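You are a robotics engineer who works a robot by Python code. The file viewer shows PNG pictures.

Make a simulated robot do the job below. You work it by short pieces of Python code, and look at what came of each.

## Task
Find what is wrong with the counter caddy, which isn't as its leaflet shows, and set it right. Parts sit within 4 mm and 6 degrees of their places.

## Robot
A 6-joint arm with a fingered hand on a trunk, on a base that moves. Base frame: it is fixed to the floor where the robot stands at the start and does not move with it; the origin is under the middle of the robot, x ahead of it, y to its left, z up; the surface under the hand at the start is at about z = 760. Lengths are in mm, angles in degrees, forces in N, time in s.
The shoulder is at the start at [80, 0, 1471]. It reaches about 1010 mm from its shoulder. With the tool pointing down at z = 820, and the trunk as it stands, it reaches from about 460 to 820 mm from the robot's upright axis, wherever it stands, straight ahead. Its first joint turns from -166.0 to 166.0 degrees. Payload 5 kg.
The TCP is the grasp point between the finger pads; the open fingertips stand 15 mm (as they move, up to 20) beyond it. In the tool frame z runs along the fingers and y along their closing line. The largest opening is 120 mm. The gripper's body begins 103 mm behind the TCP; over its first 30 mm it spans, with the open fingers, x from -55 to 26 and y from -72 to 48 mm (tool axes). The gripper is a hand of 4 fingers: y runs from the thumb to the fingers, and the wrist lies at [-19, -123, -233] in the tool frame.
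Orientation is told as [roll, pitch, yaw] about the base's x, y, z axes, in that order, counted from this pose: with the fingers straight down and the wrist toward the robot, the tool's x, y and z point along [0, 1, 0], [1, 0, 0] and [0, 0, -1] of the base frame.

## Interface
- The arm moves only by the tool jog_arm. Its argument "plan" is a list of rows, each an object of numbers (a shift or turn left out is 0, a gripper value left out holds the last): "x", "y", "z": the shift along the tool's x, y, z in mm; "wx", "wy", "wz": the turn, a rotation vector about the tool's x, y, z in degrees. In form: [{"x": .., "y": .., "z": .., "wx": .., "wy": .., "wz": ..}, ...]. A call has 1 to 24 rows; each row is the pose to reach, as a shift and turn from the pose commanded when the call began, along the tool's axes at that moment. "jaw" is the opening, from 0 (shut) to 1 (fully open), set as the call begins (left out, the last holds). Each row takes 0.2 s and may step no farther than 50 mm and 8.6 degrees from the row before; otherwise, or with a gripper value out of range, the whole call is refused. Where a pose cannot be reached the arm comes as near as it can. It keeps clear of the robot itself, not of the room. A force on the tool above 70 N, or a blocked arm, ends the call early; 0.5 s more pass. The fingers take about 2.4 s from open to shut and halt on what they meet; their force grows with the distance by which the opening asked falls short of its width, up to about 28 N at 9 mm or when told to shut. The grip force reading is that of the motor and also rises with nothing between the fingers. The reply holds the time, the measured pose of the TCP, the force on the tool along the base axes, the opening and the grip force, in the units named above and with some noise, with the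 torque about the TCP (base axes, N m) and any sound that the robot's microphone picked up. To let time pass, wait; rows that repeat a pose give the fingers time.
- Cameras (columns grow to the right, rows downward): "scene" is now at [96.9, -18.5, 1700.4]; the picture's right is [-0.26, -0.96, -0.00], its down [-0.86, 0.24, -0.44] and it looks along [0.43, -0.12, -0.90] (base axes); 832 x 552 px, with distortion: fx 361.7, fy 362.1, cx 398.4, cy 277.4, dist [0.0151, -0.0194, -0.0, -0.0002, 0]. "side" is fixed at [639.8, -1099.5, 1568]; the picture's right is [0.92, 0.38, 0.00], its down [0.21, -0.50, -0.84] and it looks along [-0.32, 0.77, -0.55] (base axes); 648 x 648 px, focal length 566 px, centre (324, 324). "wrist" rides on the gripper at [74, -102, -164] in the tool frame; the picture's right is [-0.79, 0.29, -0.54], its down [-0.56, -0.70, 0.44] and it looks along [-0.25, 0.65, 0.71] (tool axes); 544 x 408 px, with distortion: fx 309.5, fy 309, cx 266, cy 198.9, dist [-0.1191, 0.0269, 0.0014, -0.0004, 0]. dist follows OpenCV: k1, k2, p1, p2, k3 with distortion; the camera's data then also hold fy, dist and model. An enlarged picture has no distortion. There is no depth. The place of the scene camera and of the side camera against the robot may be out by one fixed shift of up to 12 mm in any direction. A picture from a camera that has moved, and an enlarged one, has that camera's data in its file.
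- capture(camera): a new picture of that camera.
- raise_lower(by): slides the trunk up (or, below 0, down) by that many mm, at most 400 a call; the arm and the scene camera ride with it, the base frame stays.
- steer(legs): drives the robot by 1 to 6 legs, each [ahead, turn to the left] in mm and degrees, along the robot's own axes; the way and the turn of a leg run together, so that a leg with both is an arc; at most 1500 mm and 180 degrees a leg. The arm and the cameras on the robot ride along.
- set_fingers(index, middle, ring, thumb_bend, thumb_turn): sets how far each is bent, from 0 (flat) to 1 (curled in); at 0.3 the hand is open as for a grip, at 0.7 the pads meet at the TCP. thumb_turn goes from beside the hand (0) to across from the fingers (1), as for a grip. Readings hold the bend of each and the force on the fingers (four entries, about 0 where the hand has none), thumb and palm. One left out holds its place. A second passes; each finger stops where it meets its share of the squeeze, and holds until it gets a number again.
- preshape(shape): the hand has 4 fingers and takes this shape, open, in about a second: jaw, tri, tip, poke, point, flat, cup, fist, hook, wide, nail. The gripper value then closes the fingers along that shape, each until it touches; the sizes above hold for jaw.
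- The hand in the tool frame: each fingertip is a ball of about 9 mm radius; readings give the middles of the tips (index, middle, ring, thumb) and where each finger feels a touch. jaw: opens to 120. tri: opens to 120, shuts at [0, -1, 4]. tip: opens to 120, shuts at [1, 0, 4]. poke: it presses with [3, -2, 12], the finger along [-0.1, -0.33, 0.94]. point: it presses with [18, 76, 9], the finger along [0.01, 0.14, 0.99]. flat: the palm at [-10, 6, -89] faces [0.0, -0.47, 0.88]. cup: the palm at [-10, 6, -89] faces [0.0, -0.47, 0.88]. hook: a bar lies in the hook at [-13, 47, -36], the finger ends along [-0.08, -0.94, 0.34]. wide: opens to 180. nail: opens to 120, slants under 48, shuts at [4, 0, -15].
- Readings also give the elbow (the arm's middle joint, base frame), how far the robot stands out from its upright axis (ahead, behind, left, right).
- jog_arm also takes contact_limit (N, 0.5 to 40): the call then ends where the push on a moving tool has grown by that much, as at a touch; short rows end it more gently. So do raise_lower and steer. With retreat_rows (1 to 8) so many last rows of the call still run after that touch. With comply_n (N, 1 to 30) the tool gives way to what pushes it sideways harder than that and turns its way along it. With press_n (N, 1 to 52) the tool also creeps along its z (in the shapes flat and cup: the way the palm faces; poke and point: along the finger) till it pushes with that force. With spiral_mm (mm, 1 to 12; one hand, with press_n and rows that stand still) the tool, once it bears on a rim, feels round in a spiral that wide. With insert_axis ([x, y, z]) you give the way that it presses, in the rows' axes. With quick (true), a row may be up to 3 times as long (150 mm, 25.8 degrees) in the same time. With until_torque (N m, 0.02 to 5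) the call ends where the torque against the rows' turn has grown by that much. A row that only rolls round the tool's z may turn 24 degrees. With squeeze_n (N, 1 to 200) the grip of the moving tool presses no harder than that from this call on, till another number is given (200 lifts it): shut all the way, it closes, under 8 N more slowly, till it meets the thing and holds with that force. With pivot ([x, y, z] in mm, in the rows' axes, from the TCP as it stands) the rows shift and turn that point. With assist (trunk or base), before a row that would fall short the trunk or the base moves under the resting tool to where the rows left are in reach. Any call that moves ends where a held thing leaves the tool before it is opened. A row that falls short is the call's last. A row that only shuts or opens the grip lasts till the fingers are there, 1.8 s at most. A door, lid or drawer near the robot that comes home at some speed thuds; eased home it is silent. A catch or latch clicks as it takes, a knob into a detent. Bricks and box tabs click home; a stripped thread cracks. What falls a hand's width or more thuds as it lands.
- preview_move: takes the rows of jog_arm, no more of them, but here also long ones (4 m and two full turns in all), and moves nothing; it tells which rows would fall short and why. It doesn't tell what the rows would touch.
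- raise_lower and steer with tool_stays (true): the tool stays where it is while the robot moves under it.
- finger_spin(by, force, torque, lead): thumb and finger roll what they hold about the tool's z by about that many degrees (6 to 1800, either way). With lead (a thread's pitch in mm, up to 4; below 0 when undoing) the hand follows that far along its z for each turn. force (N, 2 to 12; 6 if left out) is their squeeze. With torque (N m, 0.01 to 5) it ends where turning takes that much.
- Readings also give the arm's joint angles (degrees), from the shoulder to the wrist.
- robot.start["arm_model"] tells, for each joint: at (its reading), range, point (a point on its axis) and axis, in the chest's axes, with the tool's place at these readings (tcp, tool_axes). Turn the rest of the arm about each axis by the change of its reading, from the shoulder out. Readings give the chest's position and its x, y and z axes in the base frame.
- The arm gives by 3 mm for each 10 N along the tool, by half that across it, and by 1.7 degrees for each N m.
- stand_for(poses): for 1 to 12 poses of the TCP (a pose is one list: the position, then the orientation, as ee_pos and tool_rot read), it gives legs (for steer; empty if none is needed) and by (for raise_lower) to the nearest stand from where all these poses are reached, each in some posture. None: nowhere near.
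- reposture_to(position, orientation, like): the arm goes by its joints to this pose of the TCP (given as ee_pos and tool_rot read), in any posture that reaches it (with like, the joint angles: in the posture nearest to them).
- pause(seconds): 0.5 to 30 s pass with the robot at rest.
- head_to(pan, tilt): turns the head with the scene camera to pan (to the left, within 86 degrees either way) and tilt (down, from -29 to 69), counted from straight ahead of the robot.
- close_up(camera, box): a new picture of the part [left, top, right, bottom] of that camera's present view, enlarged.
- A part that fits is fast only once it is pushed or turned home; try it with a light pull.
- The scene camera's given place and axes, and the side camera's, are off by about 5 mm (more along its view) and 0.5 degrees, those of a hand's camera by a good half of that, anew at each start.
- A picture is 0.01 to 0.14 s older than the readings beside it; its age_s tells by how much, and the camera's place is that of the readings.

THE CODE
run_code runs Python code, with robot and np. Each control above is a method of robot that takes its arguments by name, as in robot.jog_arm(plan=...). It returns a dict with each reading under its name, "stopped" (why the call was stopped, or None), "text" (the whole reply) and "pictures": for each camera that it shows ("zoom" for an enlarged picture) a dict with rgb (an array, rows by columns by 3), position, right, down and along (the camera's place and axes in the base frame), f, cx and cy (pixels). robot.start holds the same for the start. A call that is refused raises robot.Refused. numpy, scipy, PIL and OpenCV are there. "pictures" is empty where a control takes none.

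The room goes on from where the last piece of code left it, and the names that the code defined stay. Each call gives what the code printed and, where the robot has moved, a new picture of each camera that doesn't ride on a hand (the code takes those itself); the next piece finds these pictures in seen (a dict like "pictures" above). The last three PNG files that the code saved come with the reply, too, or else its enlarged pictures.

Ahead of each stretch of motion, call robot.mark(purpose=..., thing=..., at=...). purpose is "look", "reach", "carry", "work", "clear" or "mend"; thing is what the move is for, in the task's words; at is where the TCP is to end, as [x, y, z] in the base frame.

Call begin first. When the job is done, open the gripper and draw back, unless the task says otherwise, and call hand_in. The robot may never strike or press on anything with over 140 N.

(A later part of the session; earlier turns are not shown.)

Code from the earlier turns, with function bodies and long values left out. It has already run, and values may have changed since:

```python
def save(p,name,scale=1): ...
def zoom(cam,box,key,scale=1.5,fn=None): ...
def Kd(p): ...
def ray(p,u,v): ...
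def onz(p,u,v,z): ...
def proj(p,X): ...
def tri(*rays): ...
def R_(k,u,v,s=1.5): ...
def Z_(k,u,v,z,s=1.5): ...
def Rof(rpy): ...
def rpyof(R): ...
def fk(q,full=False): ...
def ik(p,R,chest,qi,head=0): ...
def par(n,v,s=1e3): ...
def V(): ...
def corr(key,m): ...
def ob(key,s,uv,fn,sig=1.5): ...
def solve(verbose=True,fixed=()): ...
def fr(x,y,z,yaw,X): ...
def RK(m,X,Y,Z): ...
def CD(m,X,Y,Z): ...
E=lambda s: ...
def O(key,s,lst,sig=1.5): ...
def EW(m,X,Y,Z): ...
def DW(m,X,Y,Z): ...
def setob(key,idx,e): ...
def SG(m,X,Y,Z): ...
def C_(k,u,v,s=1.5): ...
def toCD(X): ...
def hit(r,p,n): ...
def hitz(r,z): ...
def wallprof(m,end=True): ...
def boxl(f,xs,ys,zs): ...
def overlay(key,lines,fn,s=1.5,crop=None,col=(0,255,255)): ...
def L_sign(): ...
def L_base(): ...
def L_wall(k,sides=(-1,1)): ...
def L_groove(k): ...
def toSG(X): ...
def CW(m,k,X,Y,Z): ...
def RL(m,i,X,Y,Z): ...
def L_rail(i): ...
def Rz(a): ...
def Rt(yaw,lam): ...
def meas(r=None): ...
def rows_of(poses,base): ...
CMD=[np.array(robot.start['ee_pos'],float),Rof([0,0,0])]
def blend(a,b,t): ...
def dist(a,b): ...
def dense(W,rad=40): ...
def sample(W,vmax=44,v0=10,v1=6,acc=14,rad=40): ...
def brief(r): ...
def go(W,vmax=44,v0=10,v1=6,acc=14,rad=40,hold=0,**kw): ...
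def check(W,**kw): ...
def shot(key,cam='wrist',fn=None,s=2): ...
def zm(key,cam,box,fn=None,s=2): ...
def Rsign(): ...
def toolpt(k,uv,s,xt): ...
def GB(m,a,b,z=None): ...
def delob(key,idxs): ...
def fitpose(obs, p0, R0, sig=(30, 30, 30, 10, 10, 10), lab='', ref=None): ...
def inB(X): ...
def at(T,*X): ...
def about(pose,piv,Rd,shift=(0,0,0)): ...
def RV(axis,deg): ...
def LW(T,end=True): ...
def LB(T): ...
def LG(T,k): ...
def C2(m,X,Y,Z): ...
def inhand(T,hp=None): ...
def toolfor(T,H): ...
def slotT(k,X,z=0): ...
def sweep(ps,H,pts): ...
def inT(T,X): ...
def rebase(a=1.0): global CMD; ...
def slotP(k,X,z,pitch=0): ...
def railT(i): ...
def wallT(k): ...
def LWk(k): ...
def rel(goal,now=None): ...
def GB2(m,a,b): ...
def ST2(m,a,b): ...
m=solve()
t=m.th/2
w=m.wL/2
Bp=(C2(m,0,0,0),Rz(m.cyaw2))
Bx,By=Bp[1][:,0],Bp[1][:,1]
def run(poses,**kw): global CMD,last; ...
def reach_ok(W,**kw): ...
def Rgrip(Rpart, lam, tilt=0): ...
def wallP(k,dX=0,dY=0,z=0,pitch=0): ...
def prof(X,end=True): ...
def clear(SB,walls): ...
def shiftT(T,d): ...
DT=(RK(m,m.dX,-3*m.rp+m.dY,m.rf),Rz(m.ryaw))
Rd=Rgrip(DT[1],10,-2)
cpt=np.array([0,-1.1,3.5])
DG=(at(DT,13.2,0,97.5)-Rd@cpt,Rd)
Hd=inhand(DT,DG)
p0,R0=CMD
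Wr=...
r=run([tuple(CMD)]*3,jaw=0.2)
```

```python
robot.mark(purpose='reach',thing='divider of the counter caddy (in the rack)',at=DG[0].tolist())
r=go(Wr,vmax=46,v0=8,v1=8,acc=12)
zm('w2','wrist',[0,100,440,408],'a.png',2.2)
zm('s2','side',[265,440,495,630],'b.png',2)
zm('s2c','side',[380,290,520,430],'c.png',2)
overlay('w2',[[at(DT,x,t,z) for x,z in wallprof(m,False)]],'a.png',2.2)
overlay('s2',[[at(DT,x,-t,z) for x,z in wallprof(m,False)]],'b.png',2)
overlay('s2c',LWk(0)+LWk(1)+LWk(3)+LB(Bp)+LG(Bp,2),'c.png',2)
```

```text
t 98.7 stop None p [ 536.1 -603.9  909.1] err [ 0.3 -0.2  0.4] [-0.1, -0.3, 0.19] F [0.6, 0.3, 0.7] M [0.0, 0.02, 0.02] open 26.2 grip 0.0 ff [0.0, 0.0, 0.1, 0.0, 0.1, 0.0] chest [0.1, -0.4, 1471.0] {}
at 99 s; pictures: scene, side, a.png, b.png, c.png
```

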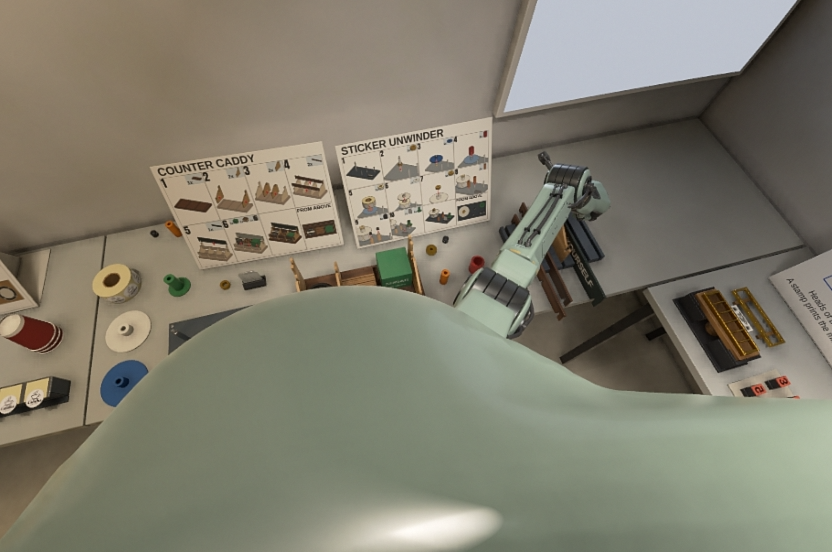

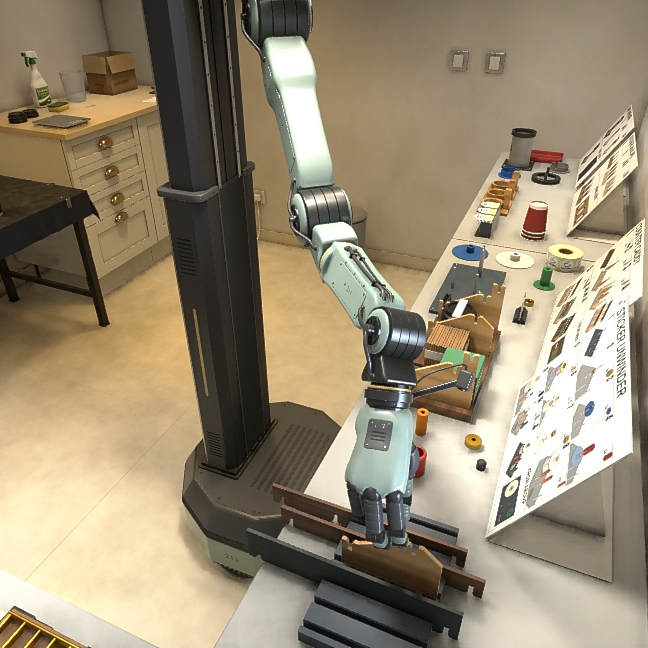

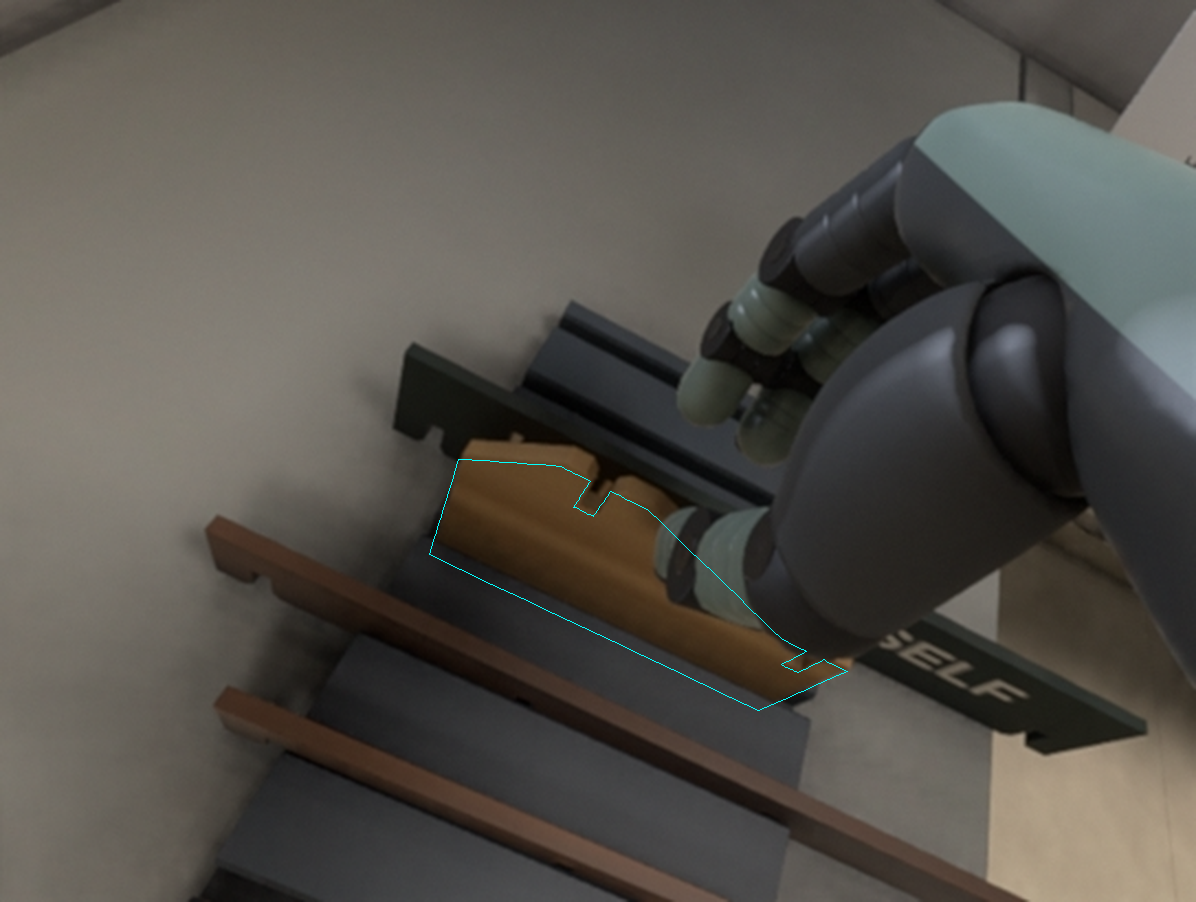

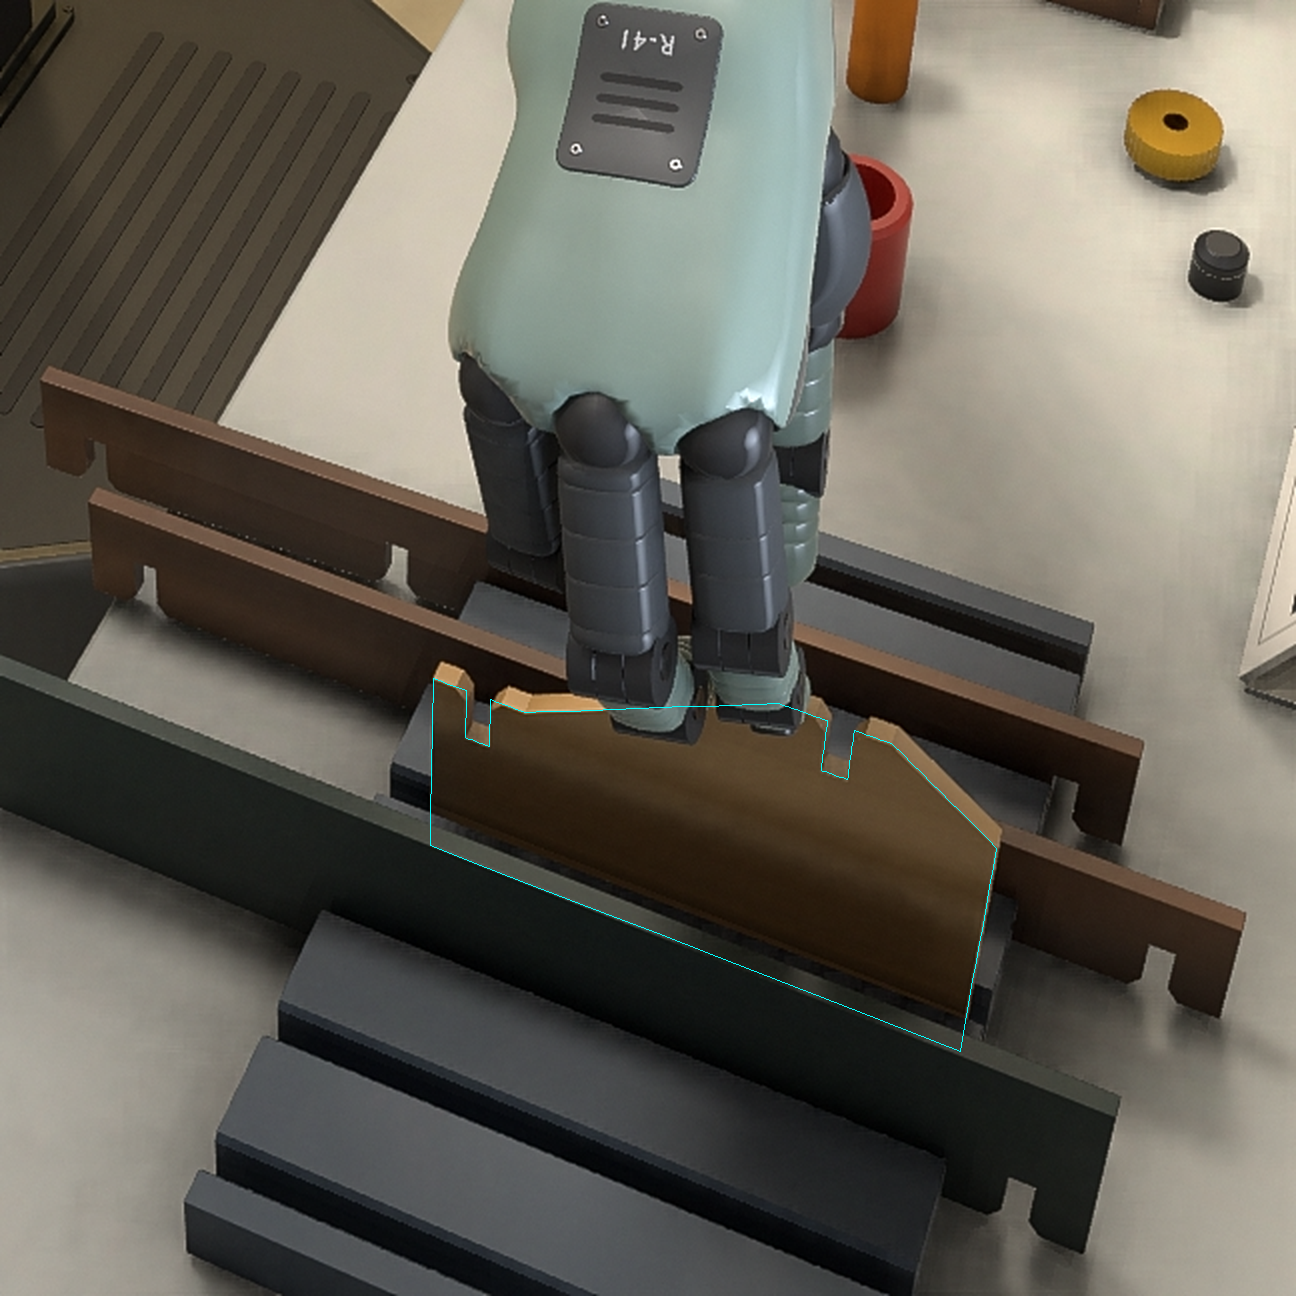

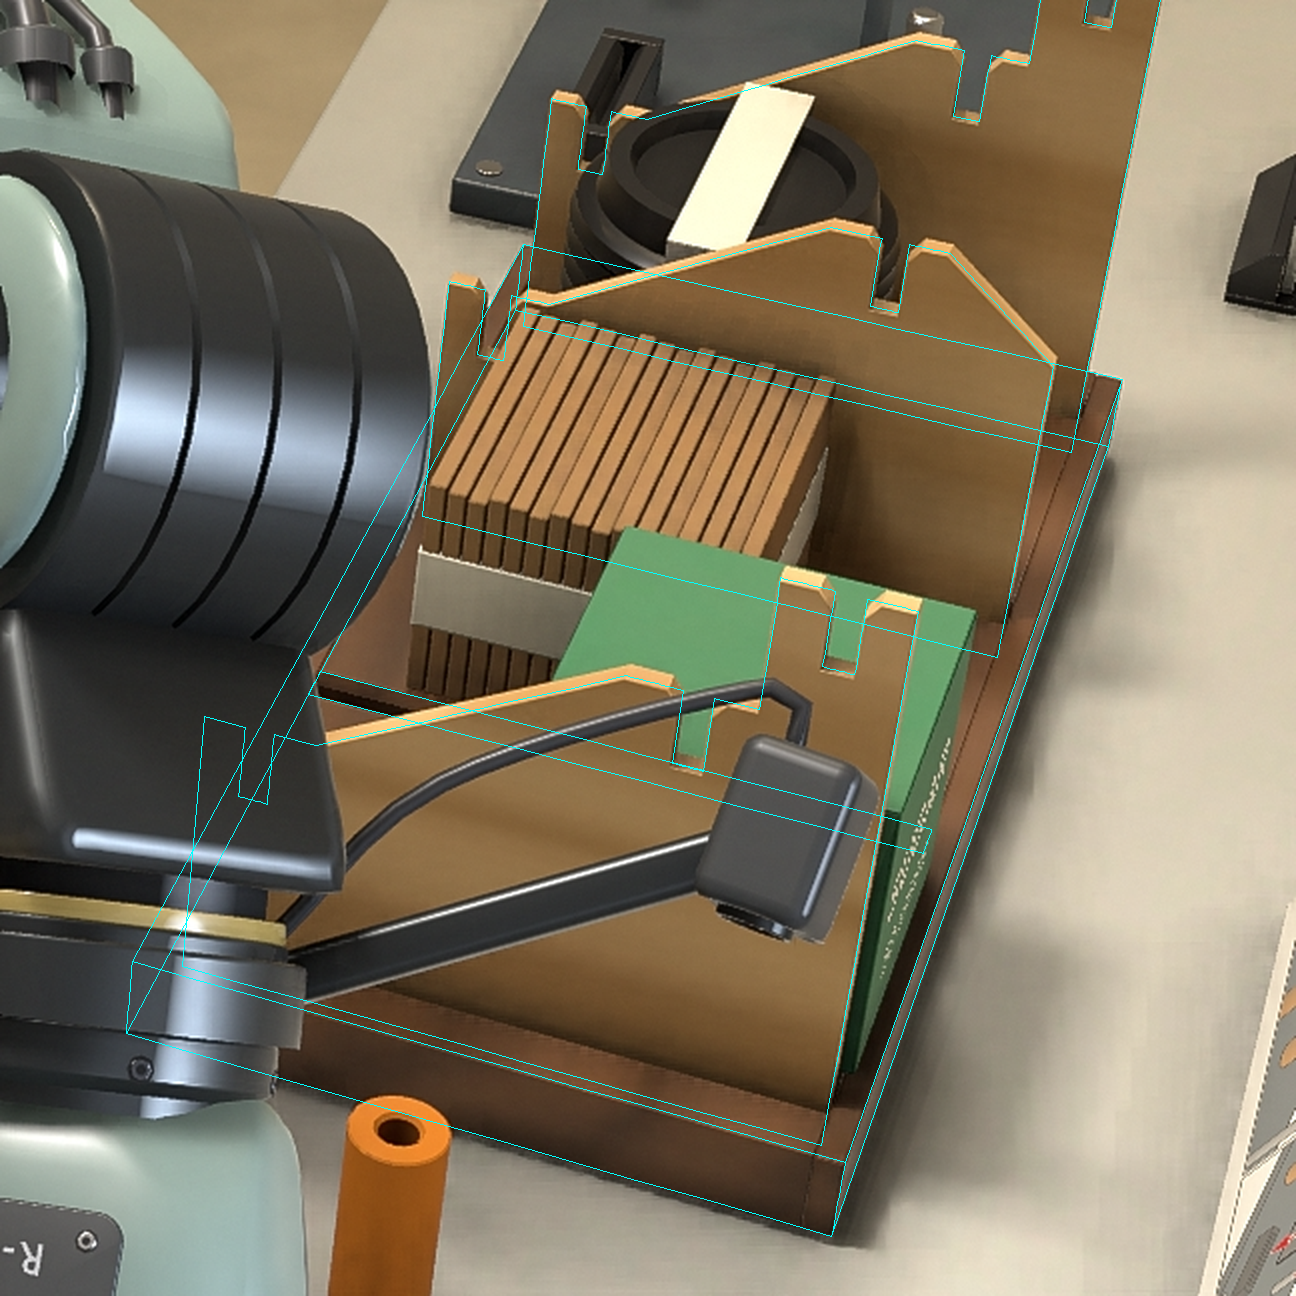

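```python
goal=rel((DG[0]+np.array([0,-0.7,0]),DG[1]))
r=go([goal],vmax=20,v0=10,v1=5,acc=8)
r=run([tuple(CMD)]*2,jaw=0,squeeze_n=24)
print(r['text'])
zm('w3','wrist',[0,100,440,408],'a.png',2.2)
zm('s3','side',[315,490,465,630],'b.png',2)
overlay('w3',[[at(DT,x,t,z) for x,z in wallprof(m,False)]],'a.png',2.2)
overlay('s3',[[at(DT,x,-t,z) for x,z in wallprof(m,False)]],'b.png',2)
for k in r['touch']:
    if k is not None and not isinstance(k,str): print(inT(DT,meas()[0]+meas()[1]@np.array(k,float)))
```

```text
t 99.8 stop None p [ 543.  -604.6  864.8] err [ 1.6 -0.5 -1.5] [-0.1, -0.1, -0.24] F [0.4, -0.6, -0.5] M [0.02, 0.01, 0.0] open 26.2 grip 0.1 ff [0.1, 0.0, 0.0, 0.0, 0.1, 0.0] chest [0.2, -0.3, 1471.0] {}
t 101.7 stop None p [ 541.4 -603.6  865.4] err [-0.   0.5 -0.9] [-0.1, 0.0, -0.24] F [0.9, -1.2, -0.1] M [-0.04, 0.02, 0.02] open 2.6 grip 24.0 ff [7.7, 12.9, 0.0, 0.0, 20.3, 0.0] chest [0.1, -0.3, 1471.0] {}
time: 101.7
ee_pos: [541.4, -603.6, 865.4]
tool_rot: [9.7, -2.0, -91.4]
wrist_force: [0.9, -1.2, -0.1]
mean force: [-0.06, -0.09, -0.1]
moment: [-0.04, 0.02, 0.02]
opening: 2.6
grasp_force: 24.0
shape: tri
bend: [0.71, 0.7, 0.97, 0.68, 1.0]
finger forces: [7.7, 12.9, 0.0, 0.0, 20.3, 0.0]
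fingertips: [[9.6, 6.3, 4.3], [-8.7, 7.3, 3.9], [-32.6, -8.4, -69.3], [1.2, -12.4, 3.2]]
touch: [[9.2, 1.7, 4.2], [-9.0, -0.4, 4.4], -, [1.4, -5.0, 3.6]]
joint angles: [49.3, 41.0, 0.0, 38.4, -26.3, -46.3, 58.0]
elbow: [271.3, -227.1, 1188.6]
joints allow a turn about the tool's z of: [10.0, -60.0]
trunk travel left (down, up): [-750.0, 90.0]
robot x, y, heading: [-4.5, 0.4, 0.3]
stands out: [605.0, 296.0, 338.0, 661.0]
chest position: [0.1, -0.3, 1471.0]
chest axes: [[1.0, 0.0, -0.0001], [0.0, 1.0, 0.0003], [0.0001, -0.0003, 1.0]]
head pan, tilt: [-15.4, 63.6]
[22.  -2.8 97.2]
[ 4.1 -0.7 93.8]
[14.2  3.9 96.2]
at 102 s; pictures: scene, side, a.png, b.png
```

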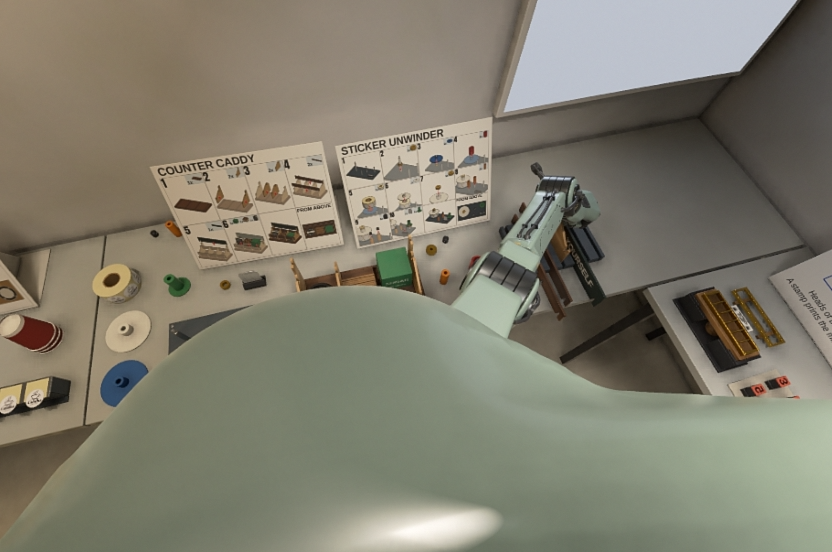

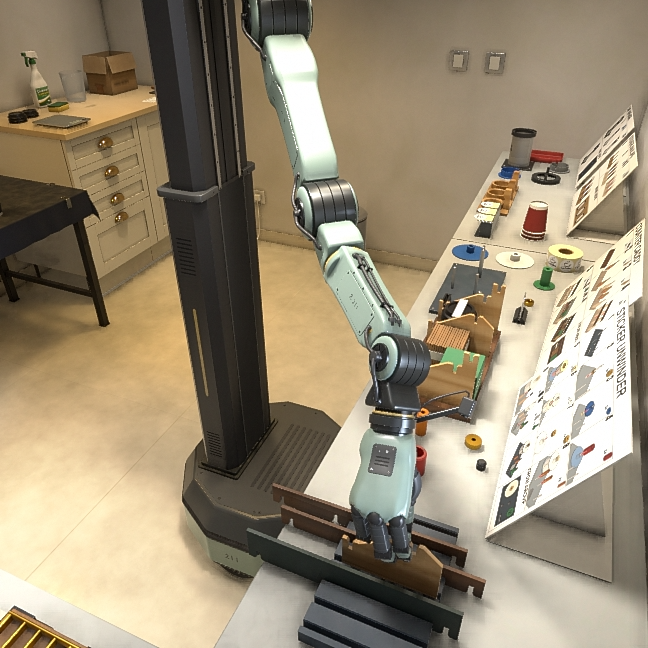

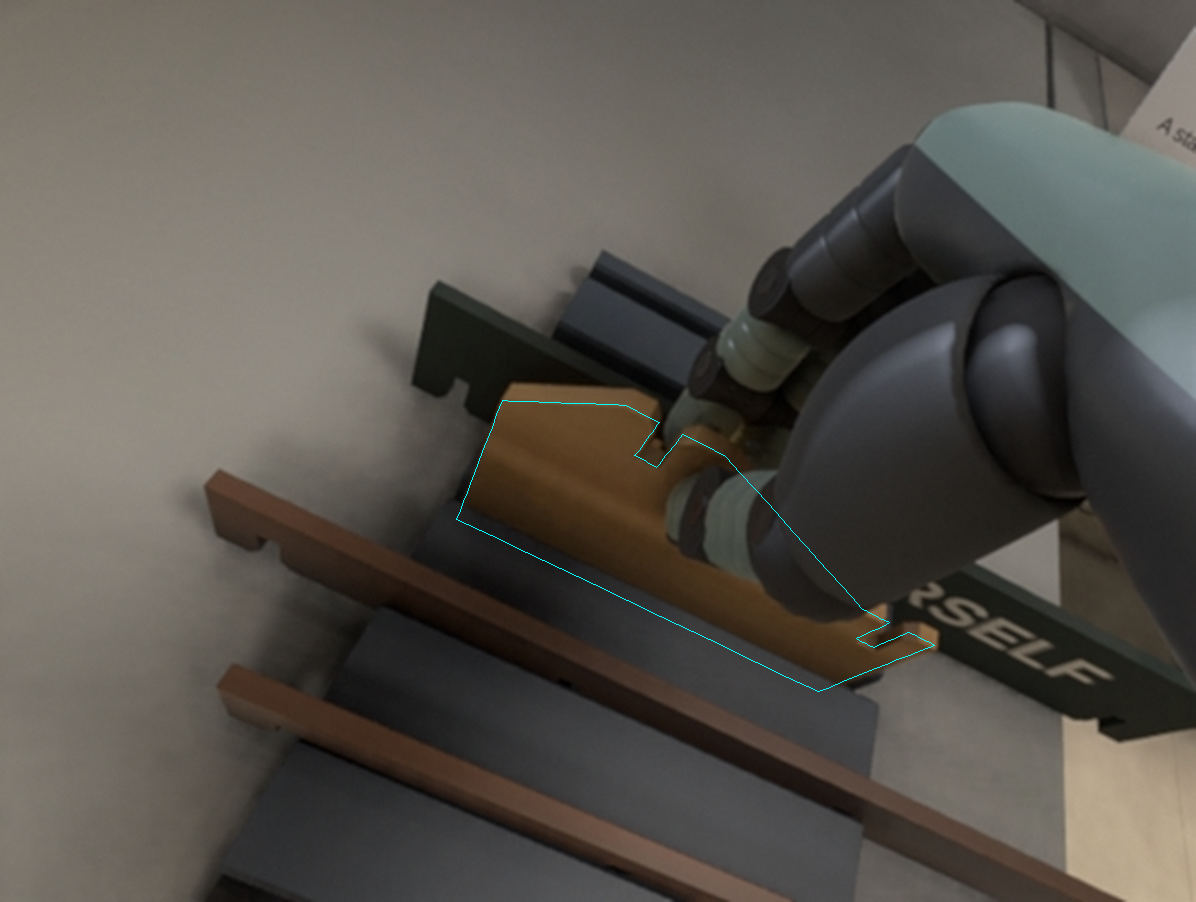

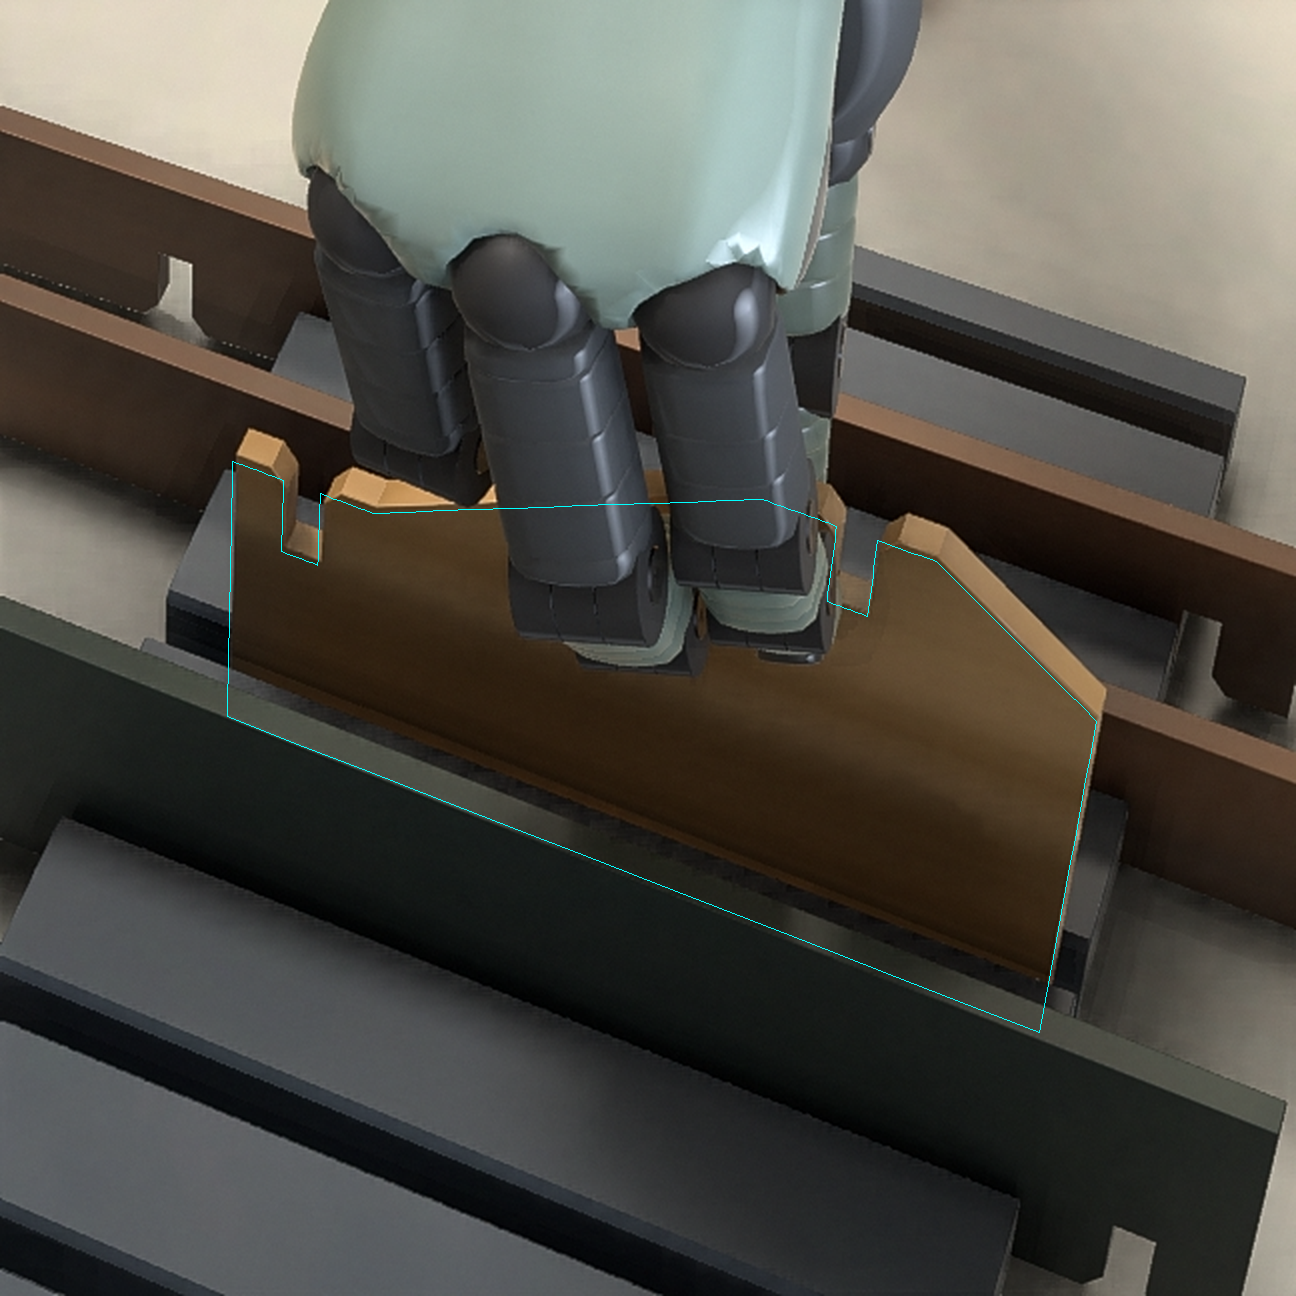

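```python
Hd=inhand(shiftT(DT,[0,0.5,0]))
off=CMD[0]-meas()[0]
Wc=[(CMD[0]+np.array([0,0,42.]),CMD[1],14),
    toolfor((DT[0]+np.array([-25,70,100.]),DT[1]),Hd)+(50,),
    toolfor(wallP(3,-44,-70,132),Hd)+(40,),
    toolfor(wallP(2,-38,-22,131),Hd)+(22,),
    toolfor(wallP(2,0,0,97),Hd)]
ps=dense([tuple(CMD)]+Wc)
foot=[(x,0,0) for x in np.linspace(-w,w,16)]
S_=sweep(ps,Hd,foot).reshape(-1,3); SB=np.array([inB(x) for x in S_])
print(clear(SB,[3]))
s=(SB[:,1]>-145)&(SB[:,1]<-54)&(SB[:,0]>-8); print('over box',SB[s,2].min()-96.3)
s=(SB[:,1]>-450)&(SB[:,1]<-170); print('between',SB[s,2].min())
SR=np.array([inT((RK(m,0,0,0),Rz(m.ryaw)),x) for x in S_])
s=(SR[:,1]>-2*m.rp-8)&(SR[:,1]<0); print('over rails',SR[s,2].min()-43.2)
print(reach_ok(Wc,vmax=40,v0=5,v1=6,acc=8))
```

```text
[18.1]
over box 18.07720676428501
between 112.72304259525822
over rails 28.52872444643849
21 rows: every row is in reach
True
at 102 s; pictures: scene, side
```

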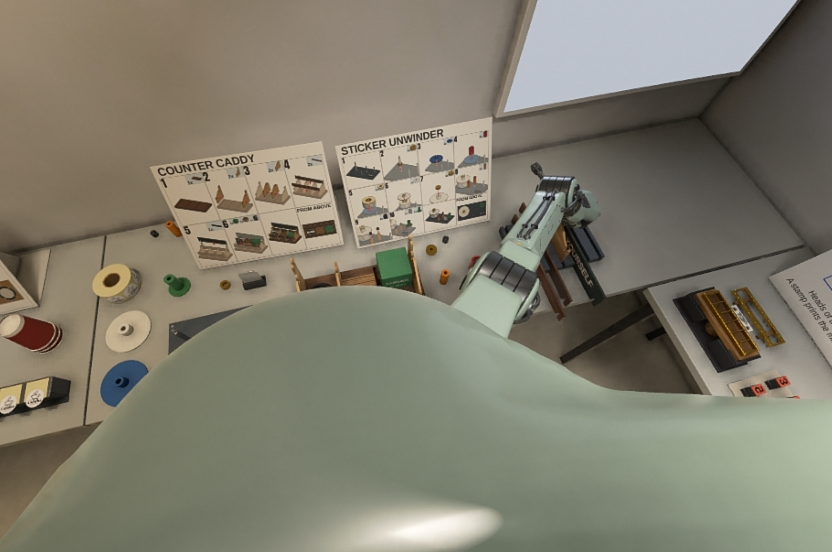

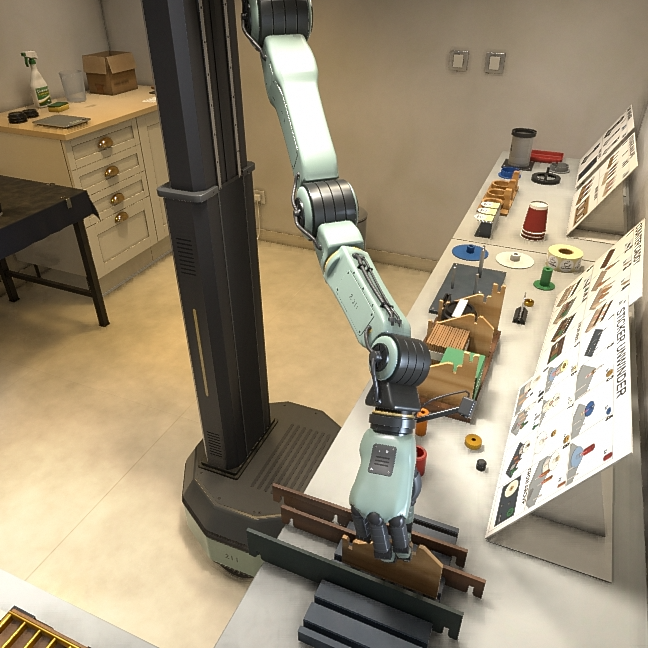

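```python
robot.mark(purpose='carry',thing='divider of the counter caddy',at=toolfor(wallP(2,0,0,0),Hd)[0].tolist())
r=go(Wc,vmax=40,v0=5,v1=6,acc=8,hold=1)
def part(H): 
    p,R=meas(); return p+R@H[0],R@H[1]
Tn=part(Hd)
zm('w4','wrist',[0,100,440,408],'a0.png',2.2)
zm('s4','side',[390,265,520,395],'b0.png',2)
zm('c4','scene',[290,205,450,311],'c0.png',2)
overlay('w4',[[at(Tn,x,t,z) for x,z in wallprof(m,False)]]+LG(Bp,2)+[[at(wallT(3),x,t,z) for x,z in wallprof(m,True)]]+[[at(wallT(1),x,t,z) for x,z in wallprof(m,False)]],'a.png',2.2)
overlay('s4',[[at(Tn,x,-t,z) for x,z in wallprof(m,False)]]+LG(Bp,2)+LWk(3),'b.png',2)
overlay('c4',[[at(Tn,x,t,z) for x,z in wallprof(m,False)]]+LG(Bp,2),'c.png',2)
print(r['text'])
```

```text
t 106.5 stop None p [515.6 -76.4 967.5] err [ 1.1 -0.5 -0.9] [-0.21, -0.19, -0.15] F [-0.1, -0.3, -0.1] M [0.03, 0.0, 0.0] open 0.6 grip 24.1 ff [8.6, 15.6, 0.0, 0.0, 24.1, 0.1] chest [-0.0, 0.1, 1471.0] {}
time: 106.5
ee_pos: [515.6, -76.4, 967.5]
tool_rot: [9.9, -2.2, -92.7]
wrist_force: [-0.1, -0.3, -0.1]
moment: [0.03, 0.0, 0.0]
opening: 0.6
grasp_force: 24.1
shape: tri
bend: [0.7, 0.71, 1.0, 0.67, 1.0]
finger forces: [8.6, 15.6, 0.0, 0.0, 24.1, 0.1]
fingertips: [[12.4, 8.1, 4.2], [-8.7, 5.7, 3.8], [-33.1, -5.2, -77.9], [1.0, -13.2, 2.6]]
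touch: [[11.6, 0.7, 3.9], [-8.3, -0.2, 3.2], -, [0.1, -5.9, 2.7]]
joint angles: [-8.6, 3.9, 0.0, 113.4, -43.4, -109.8, 86.4]
elbow: [146.6, 11.4, 1066.5]
joints allow a turn about the tool's z of: [10.0, -170.0]
trunk travel left (down, up): [-750.0, 90.0]
robot x, y, heading: [-4.5, 0.4, 0.3]
stands out: [580.0, 296.0, 338.0, 338.0]
chest position: [-0.0, 0.1, 1471.0]
chest axes: [[1.0, 0.0, 0.0], [0.0, 1.0, 0.0], [0.0, 0.0, 1.0]]
head pan, tilt: [-15.4, 63.6]
at 107 s; pictures: scene, side, a.png, b.png, c.png
```

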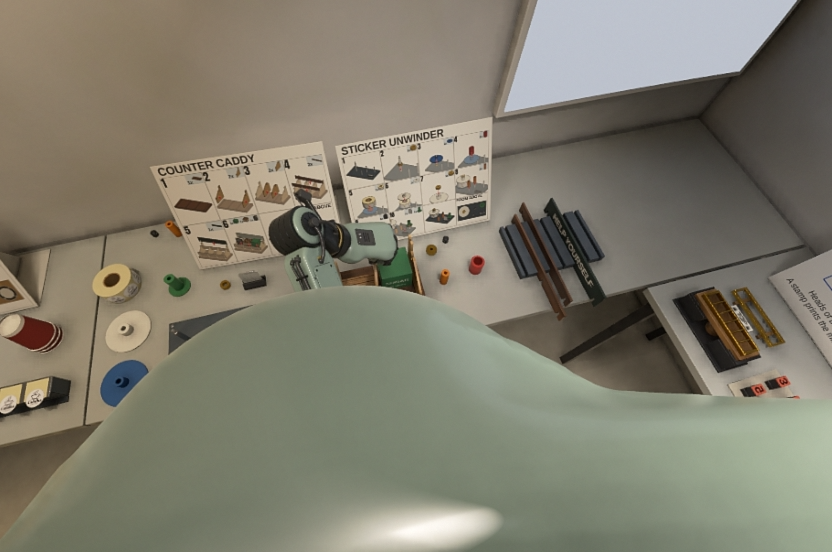

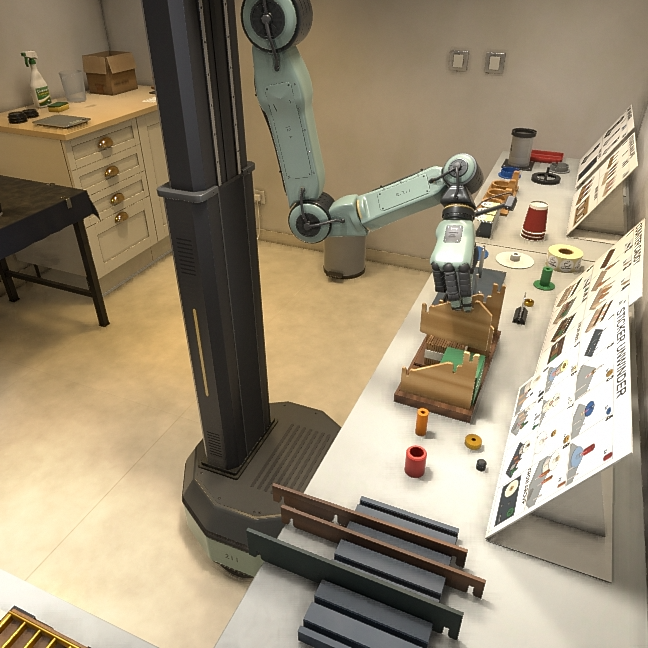

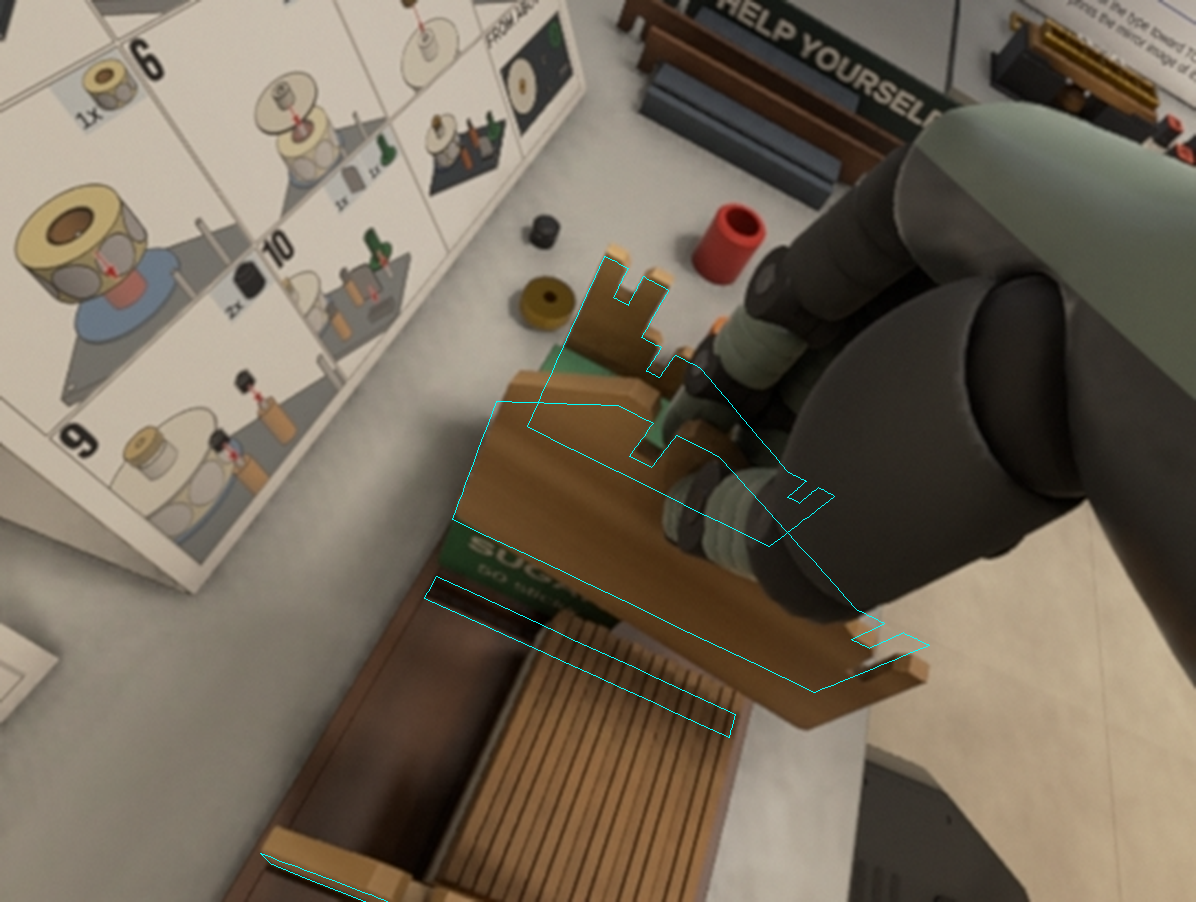

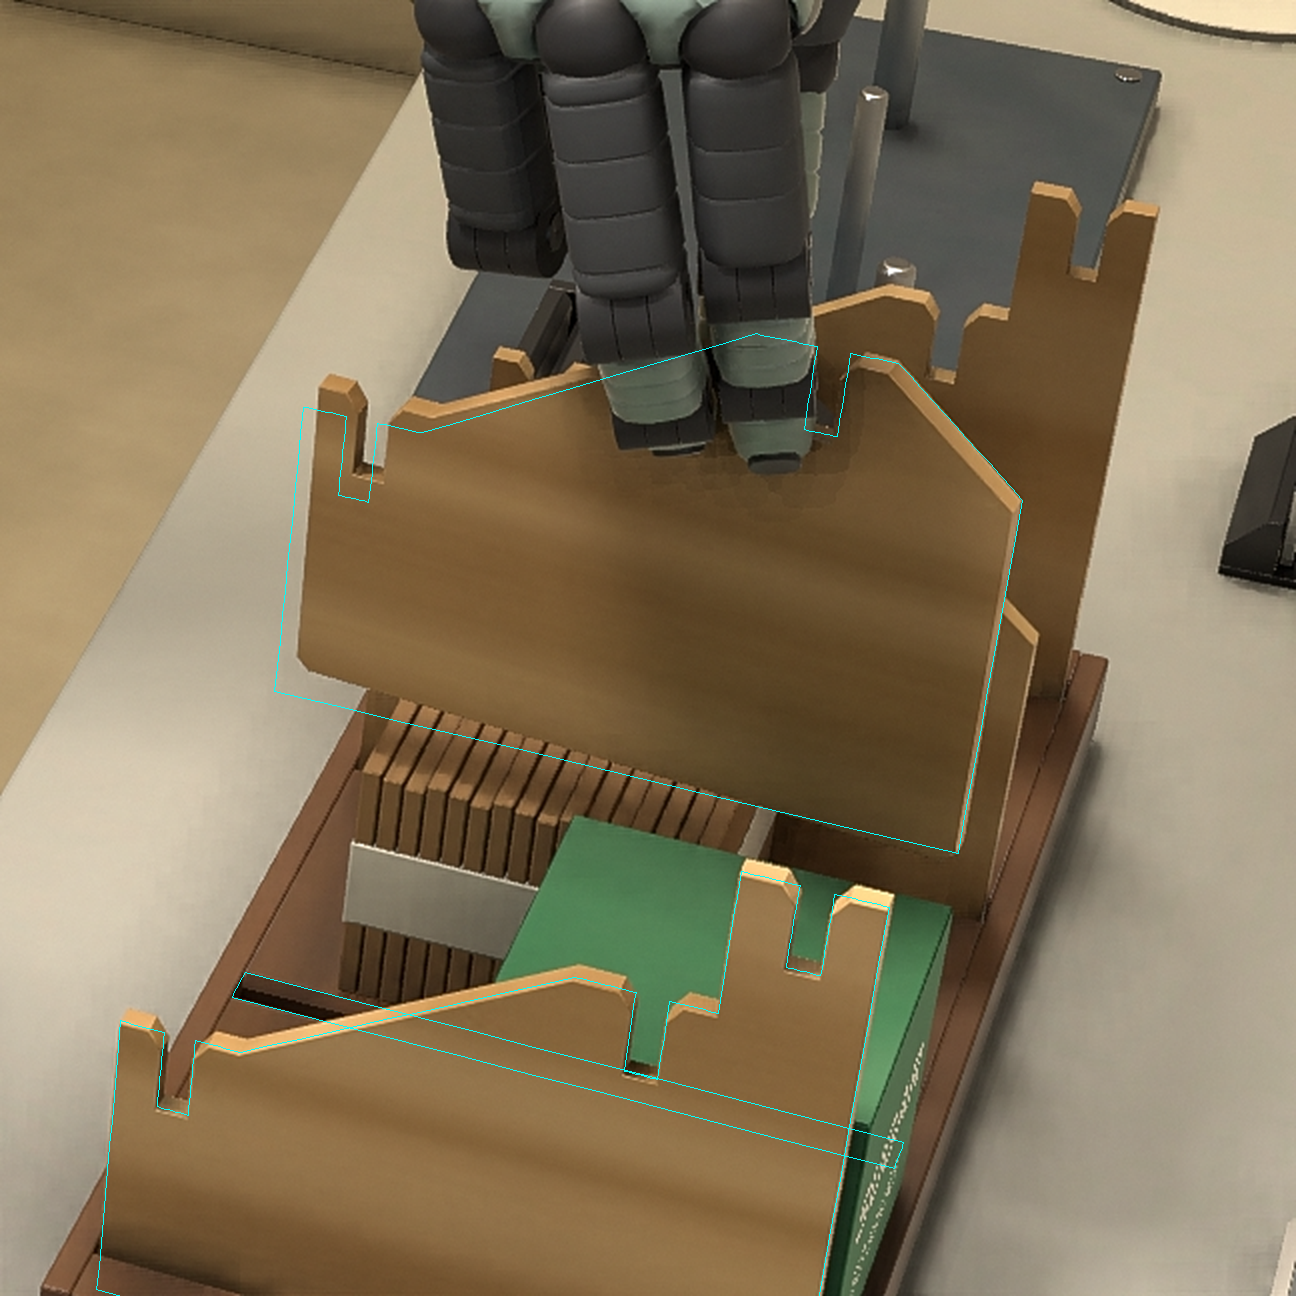

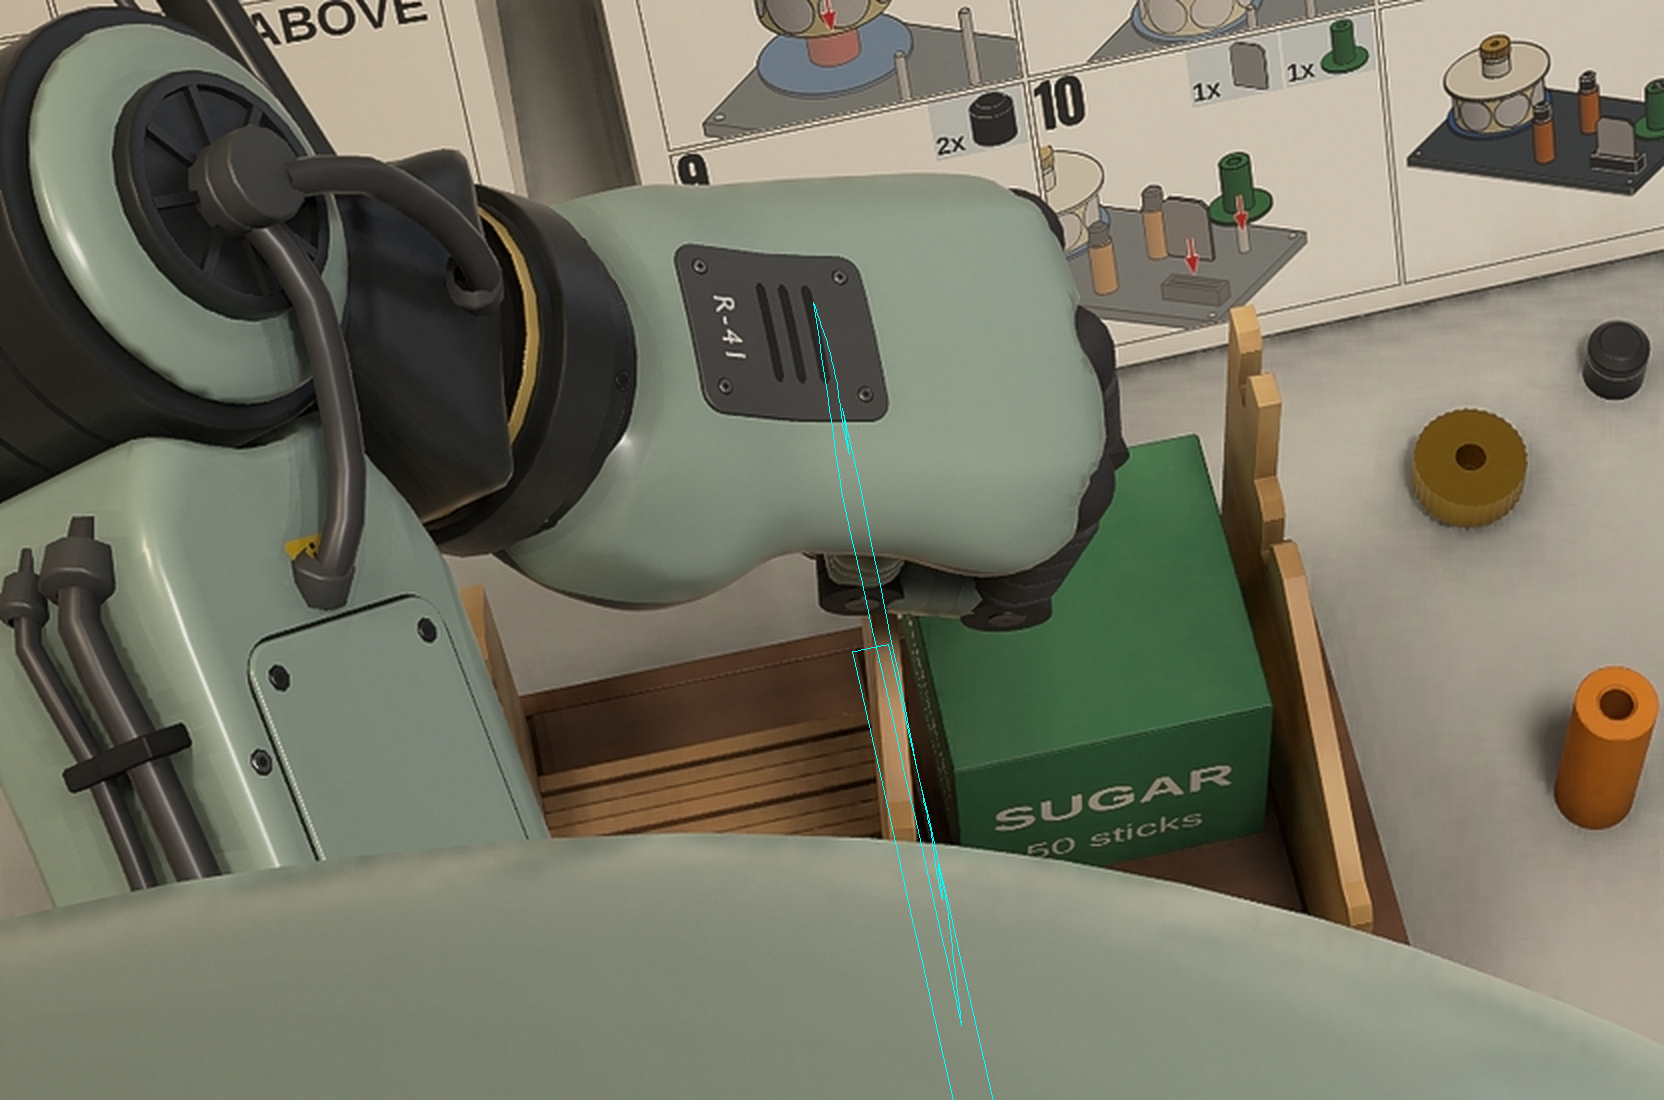

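```python
from PIL import Image
Image.open('a0.png').save('a.png'); Image.open('b0.png').save('b.png')
zm('w4b','wrist',[120,200,360,380],'c.png',2.2)
```

```text
at 107 s; pictures: a.png, b.png, c.png
```

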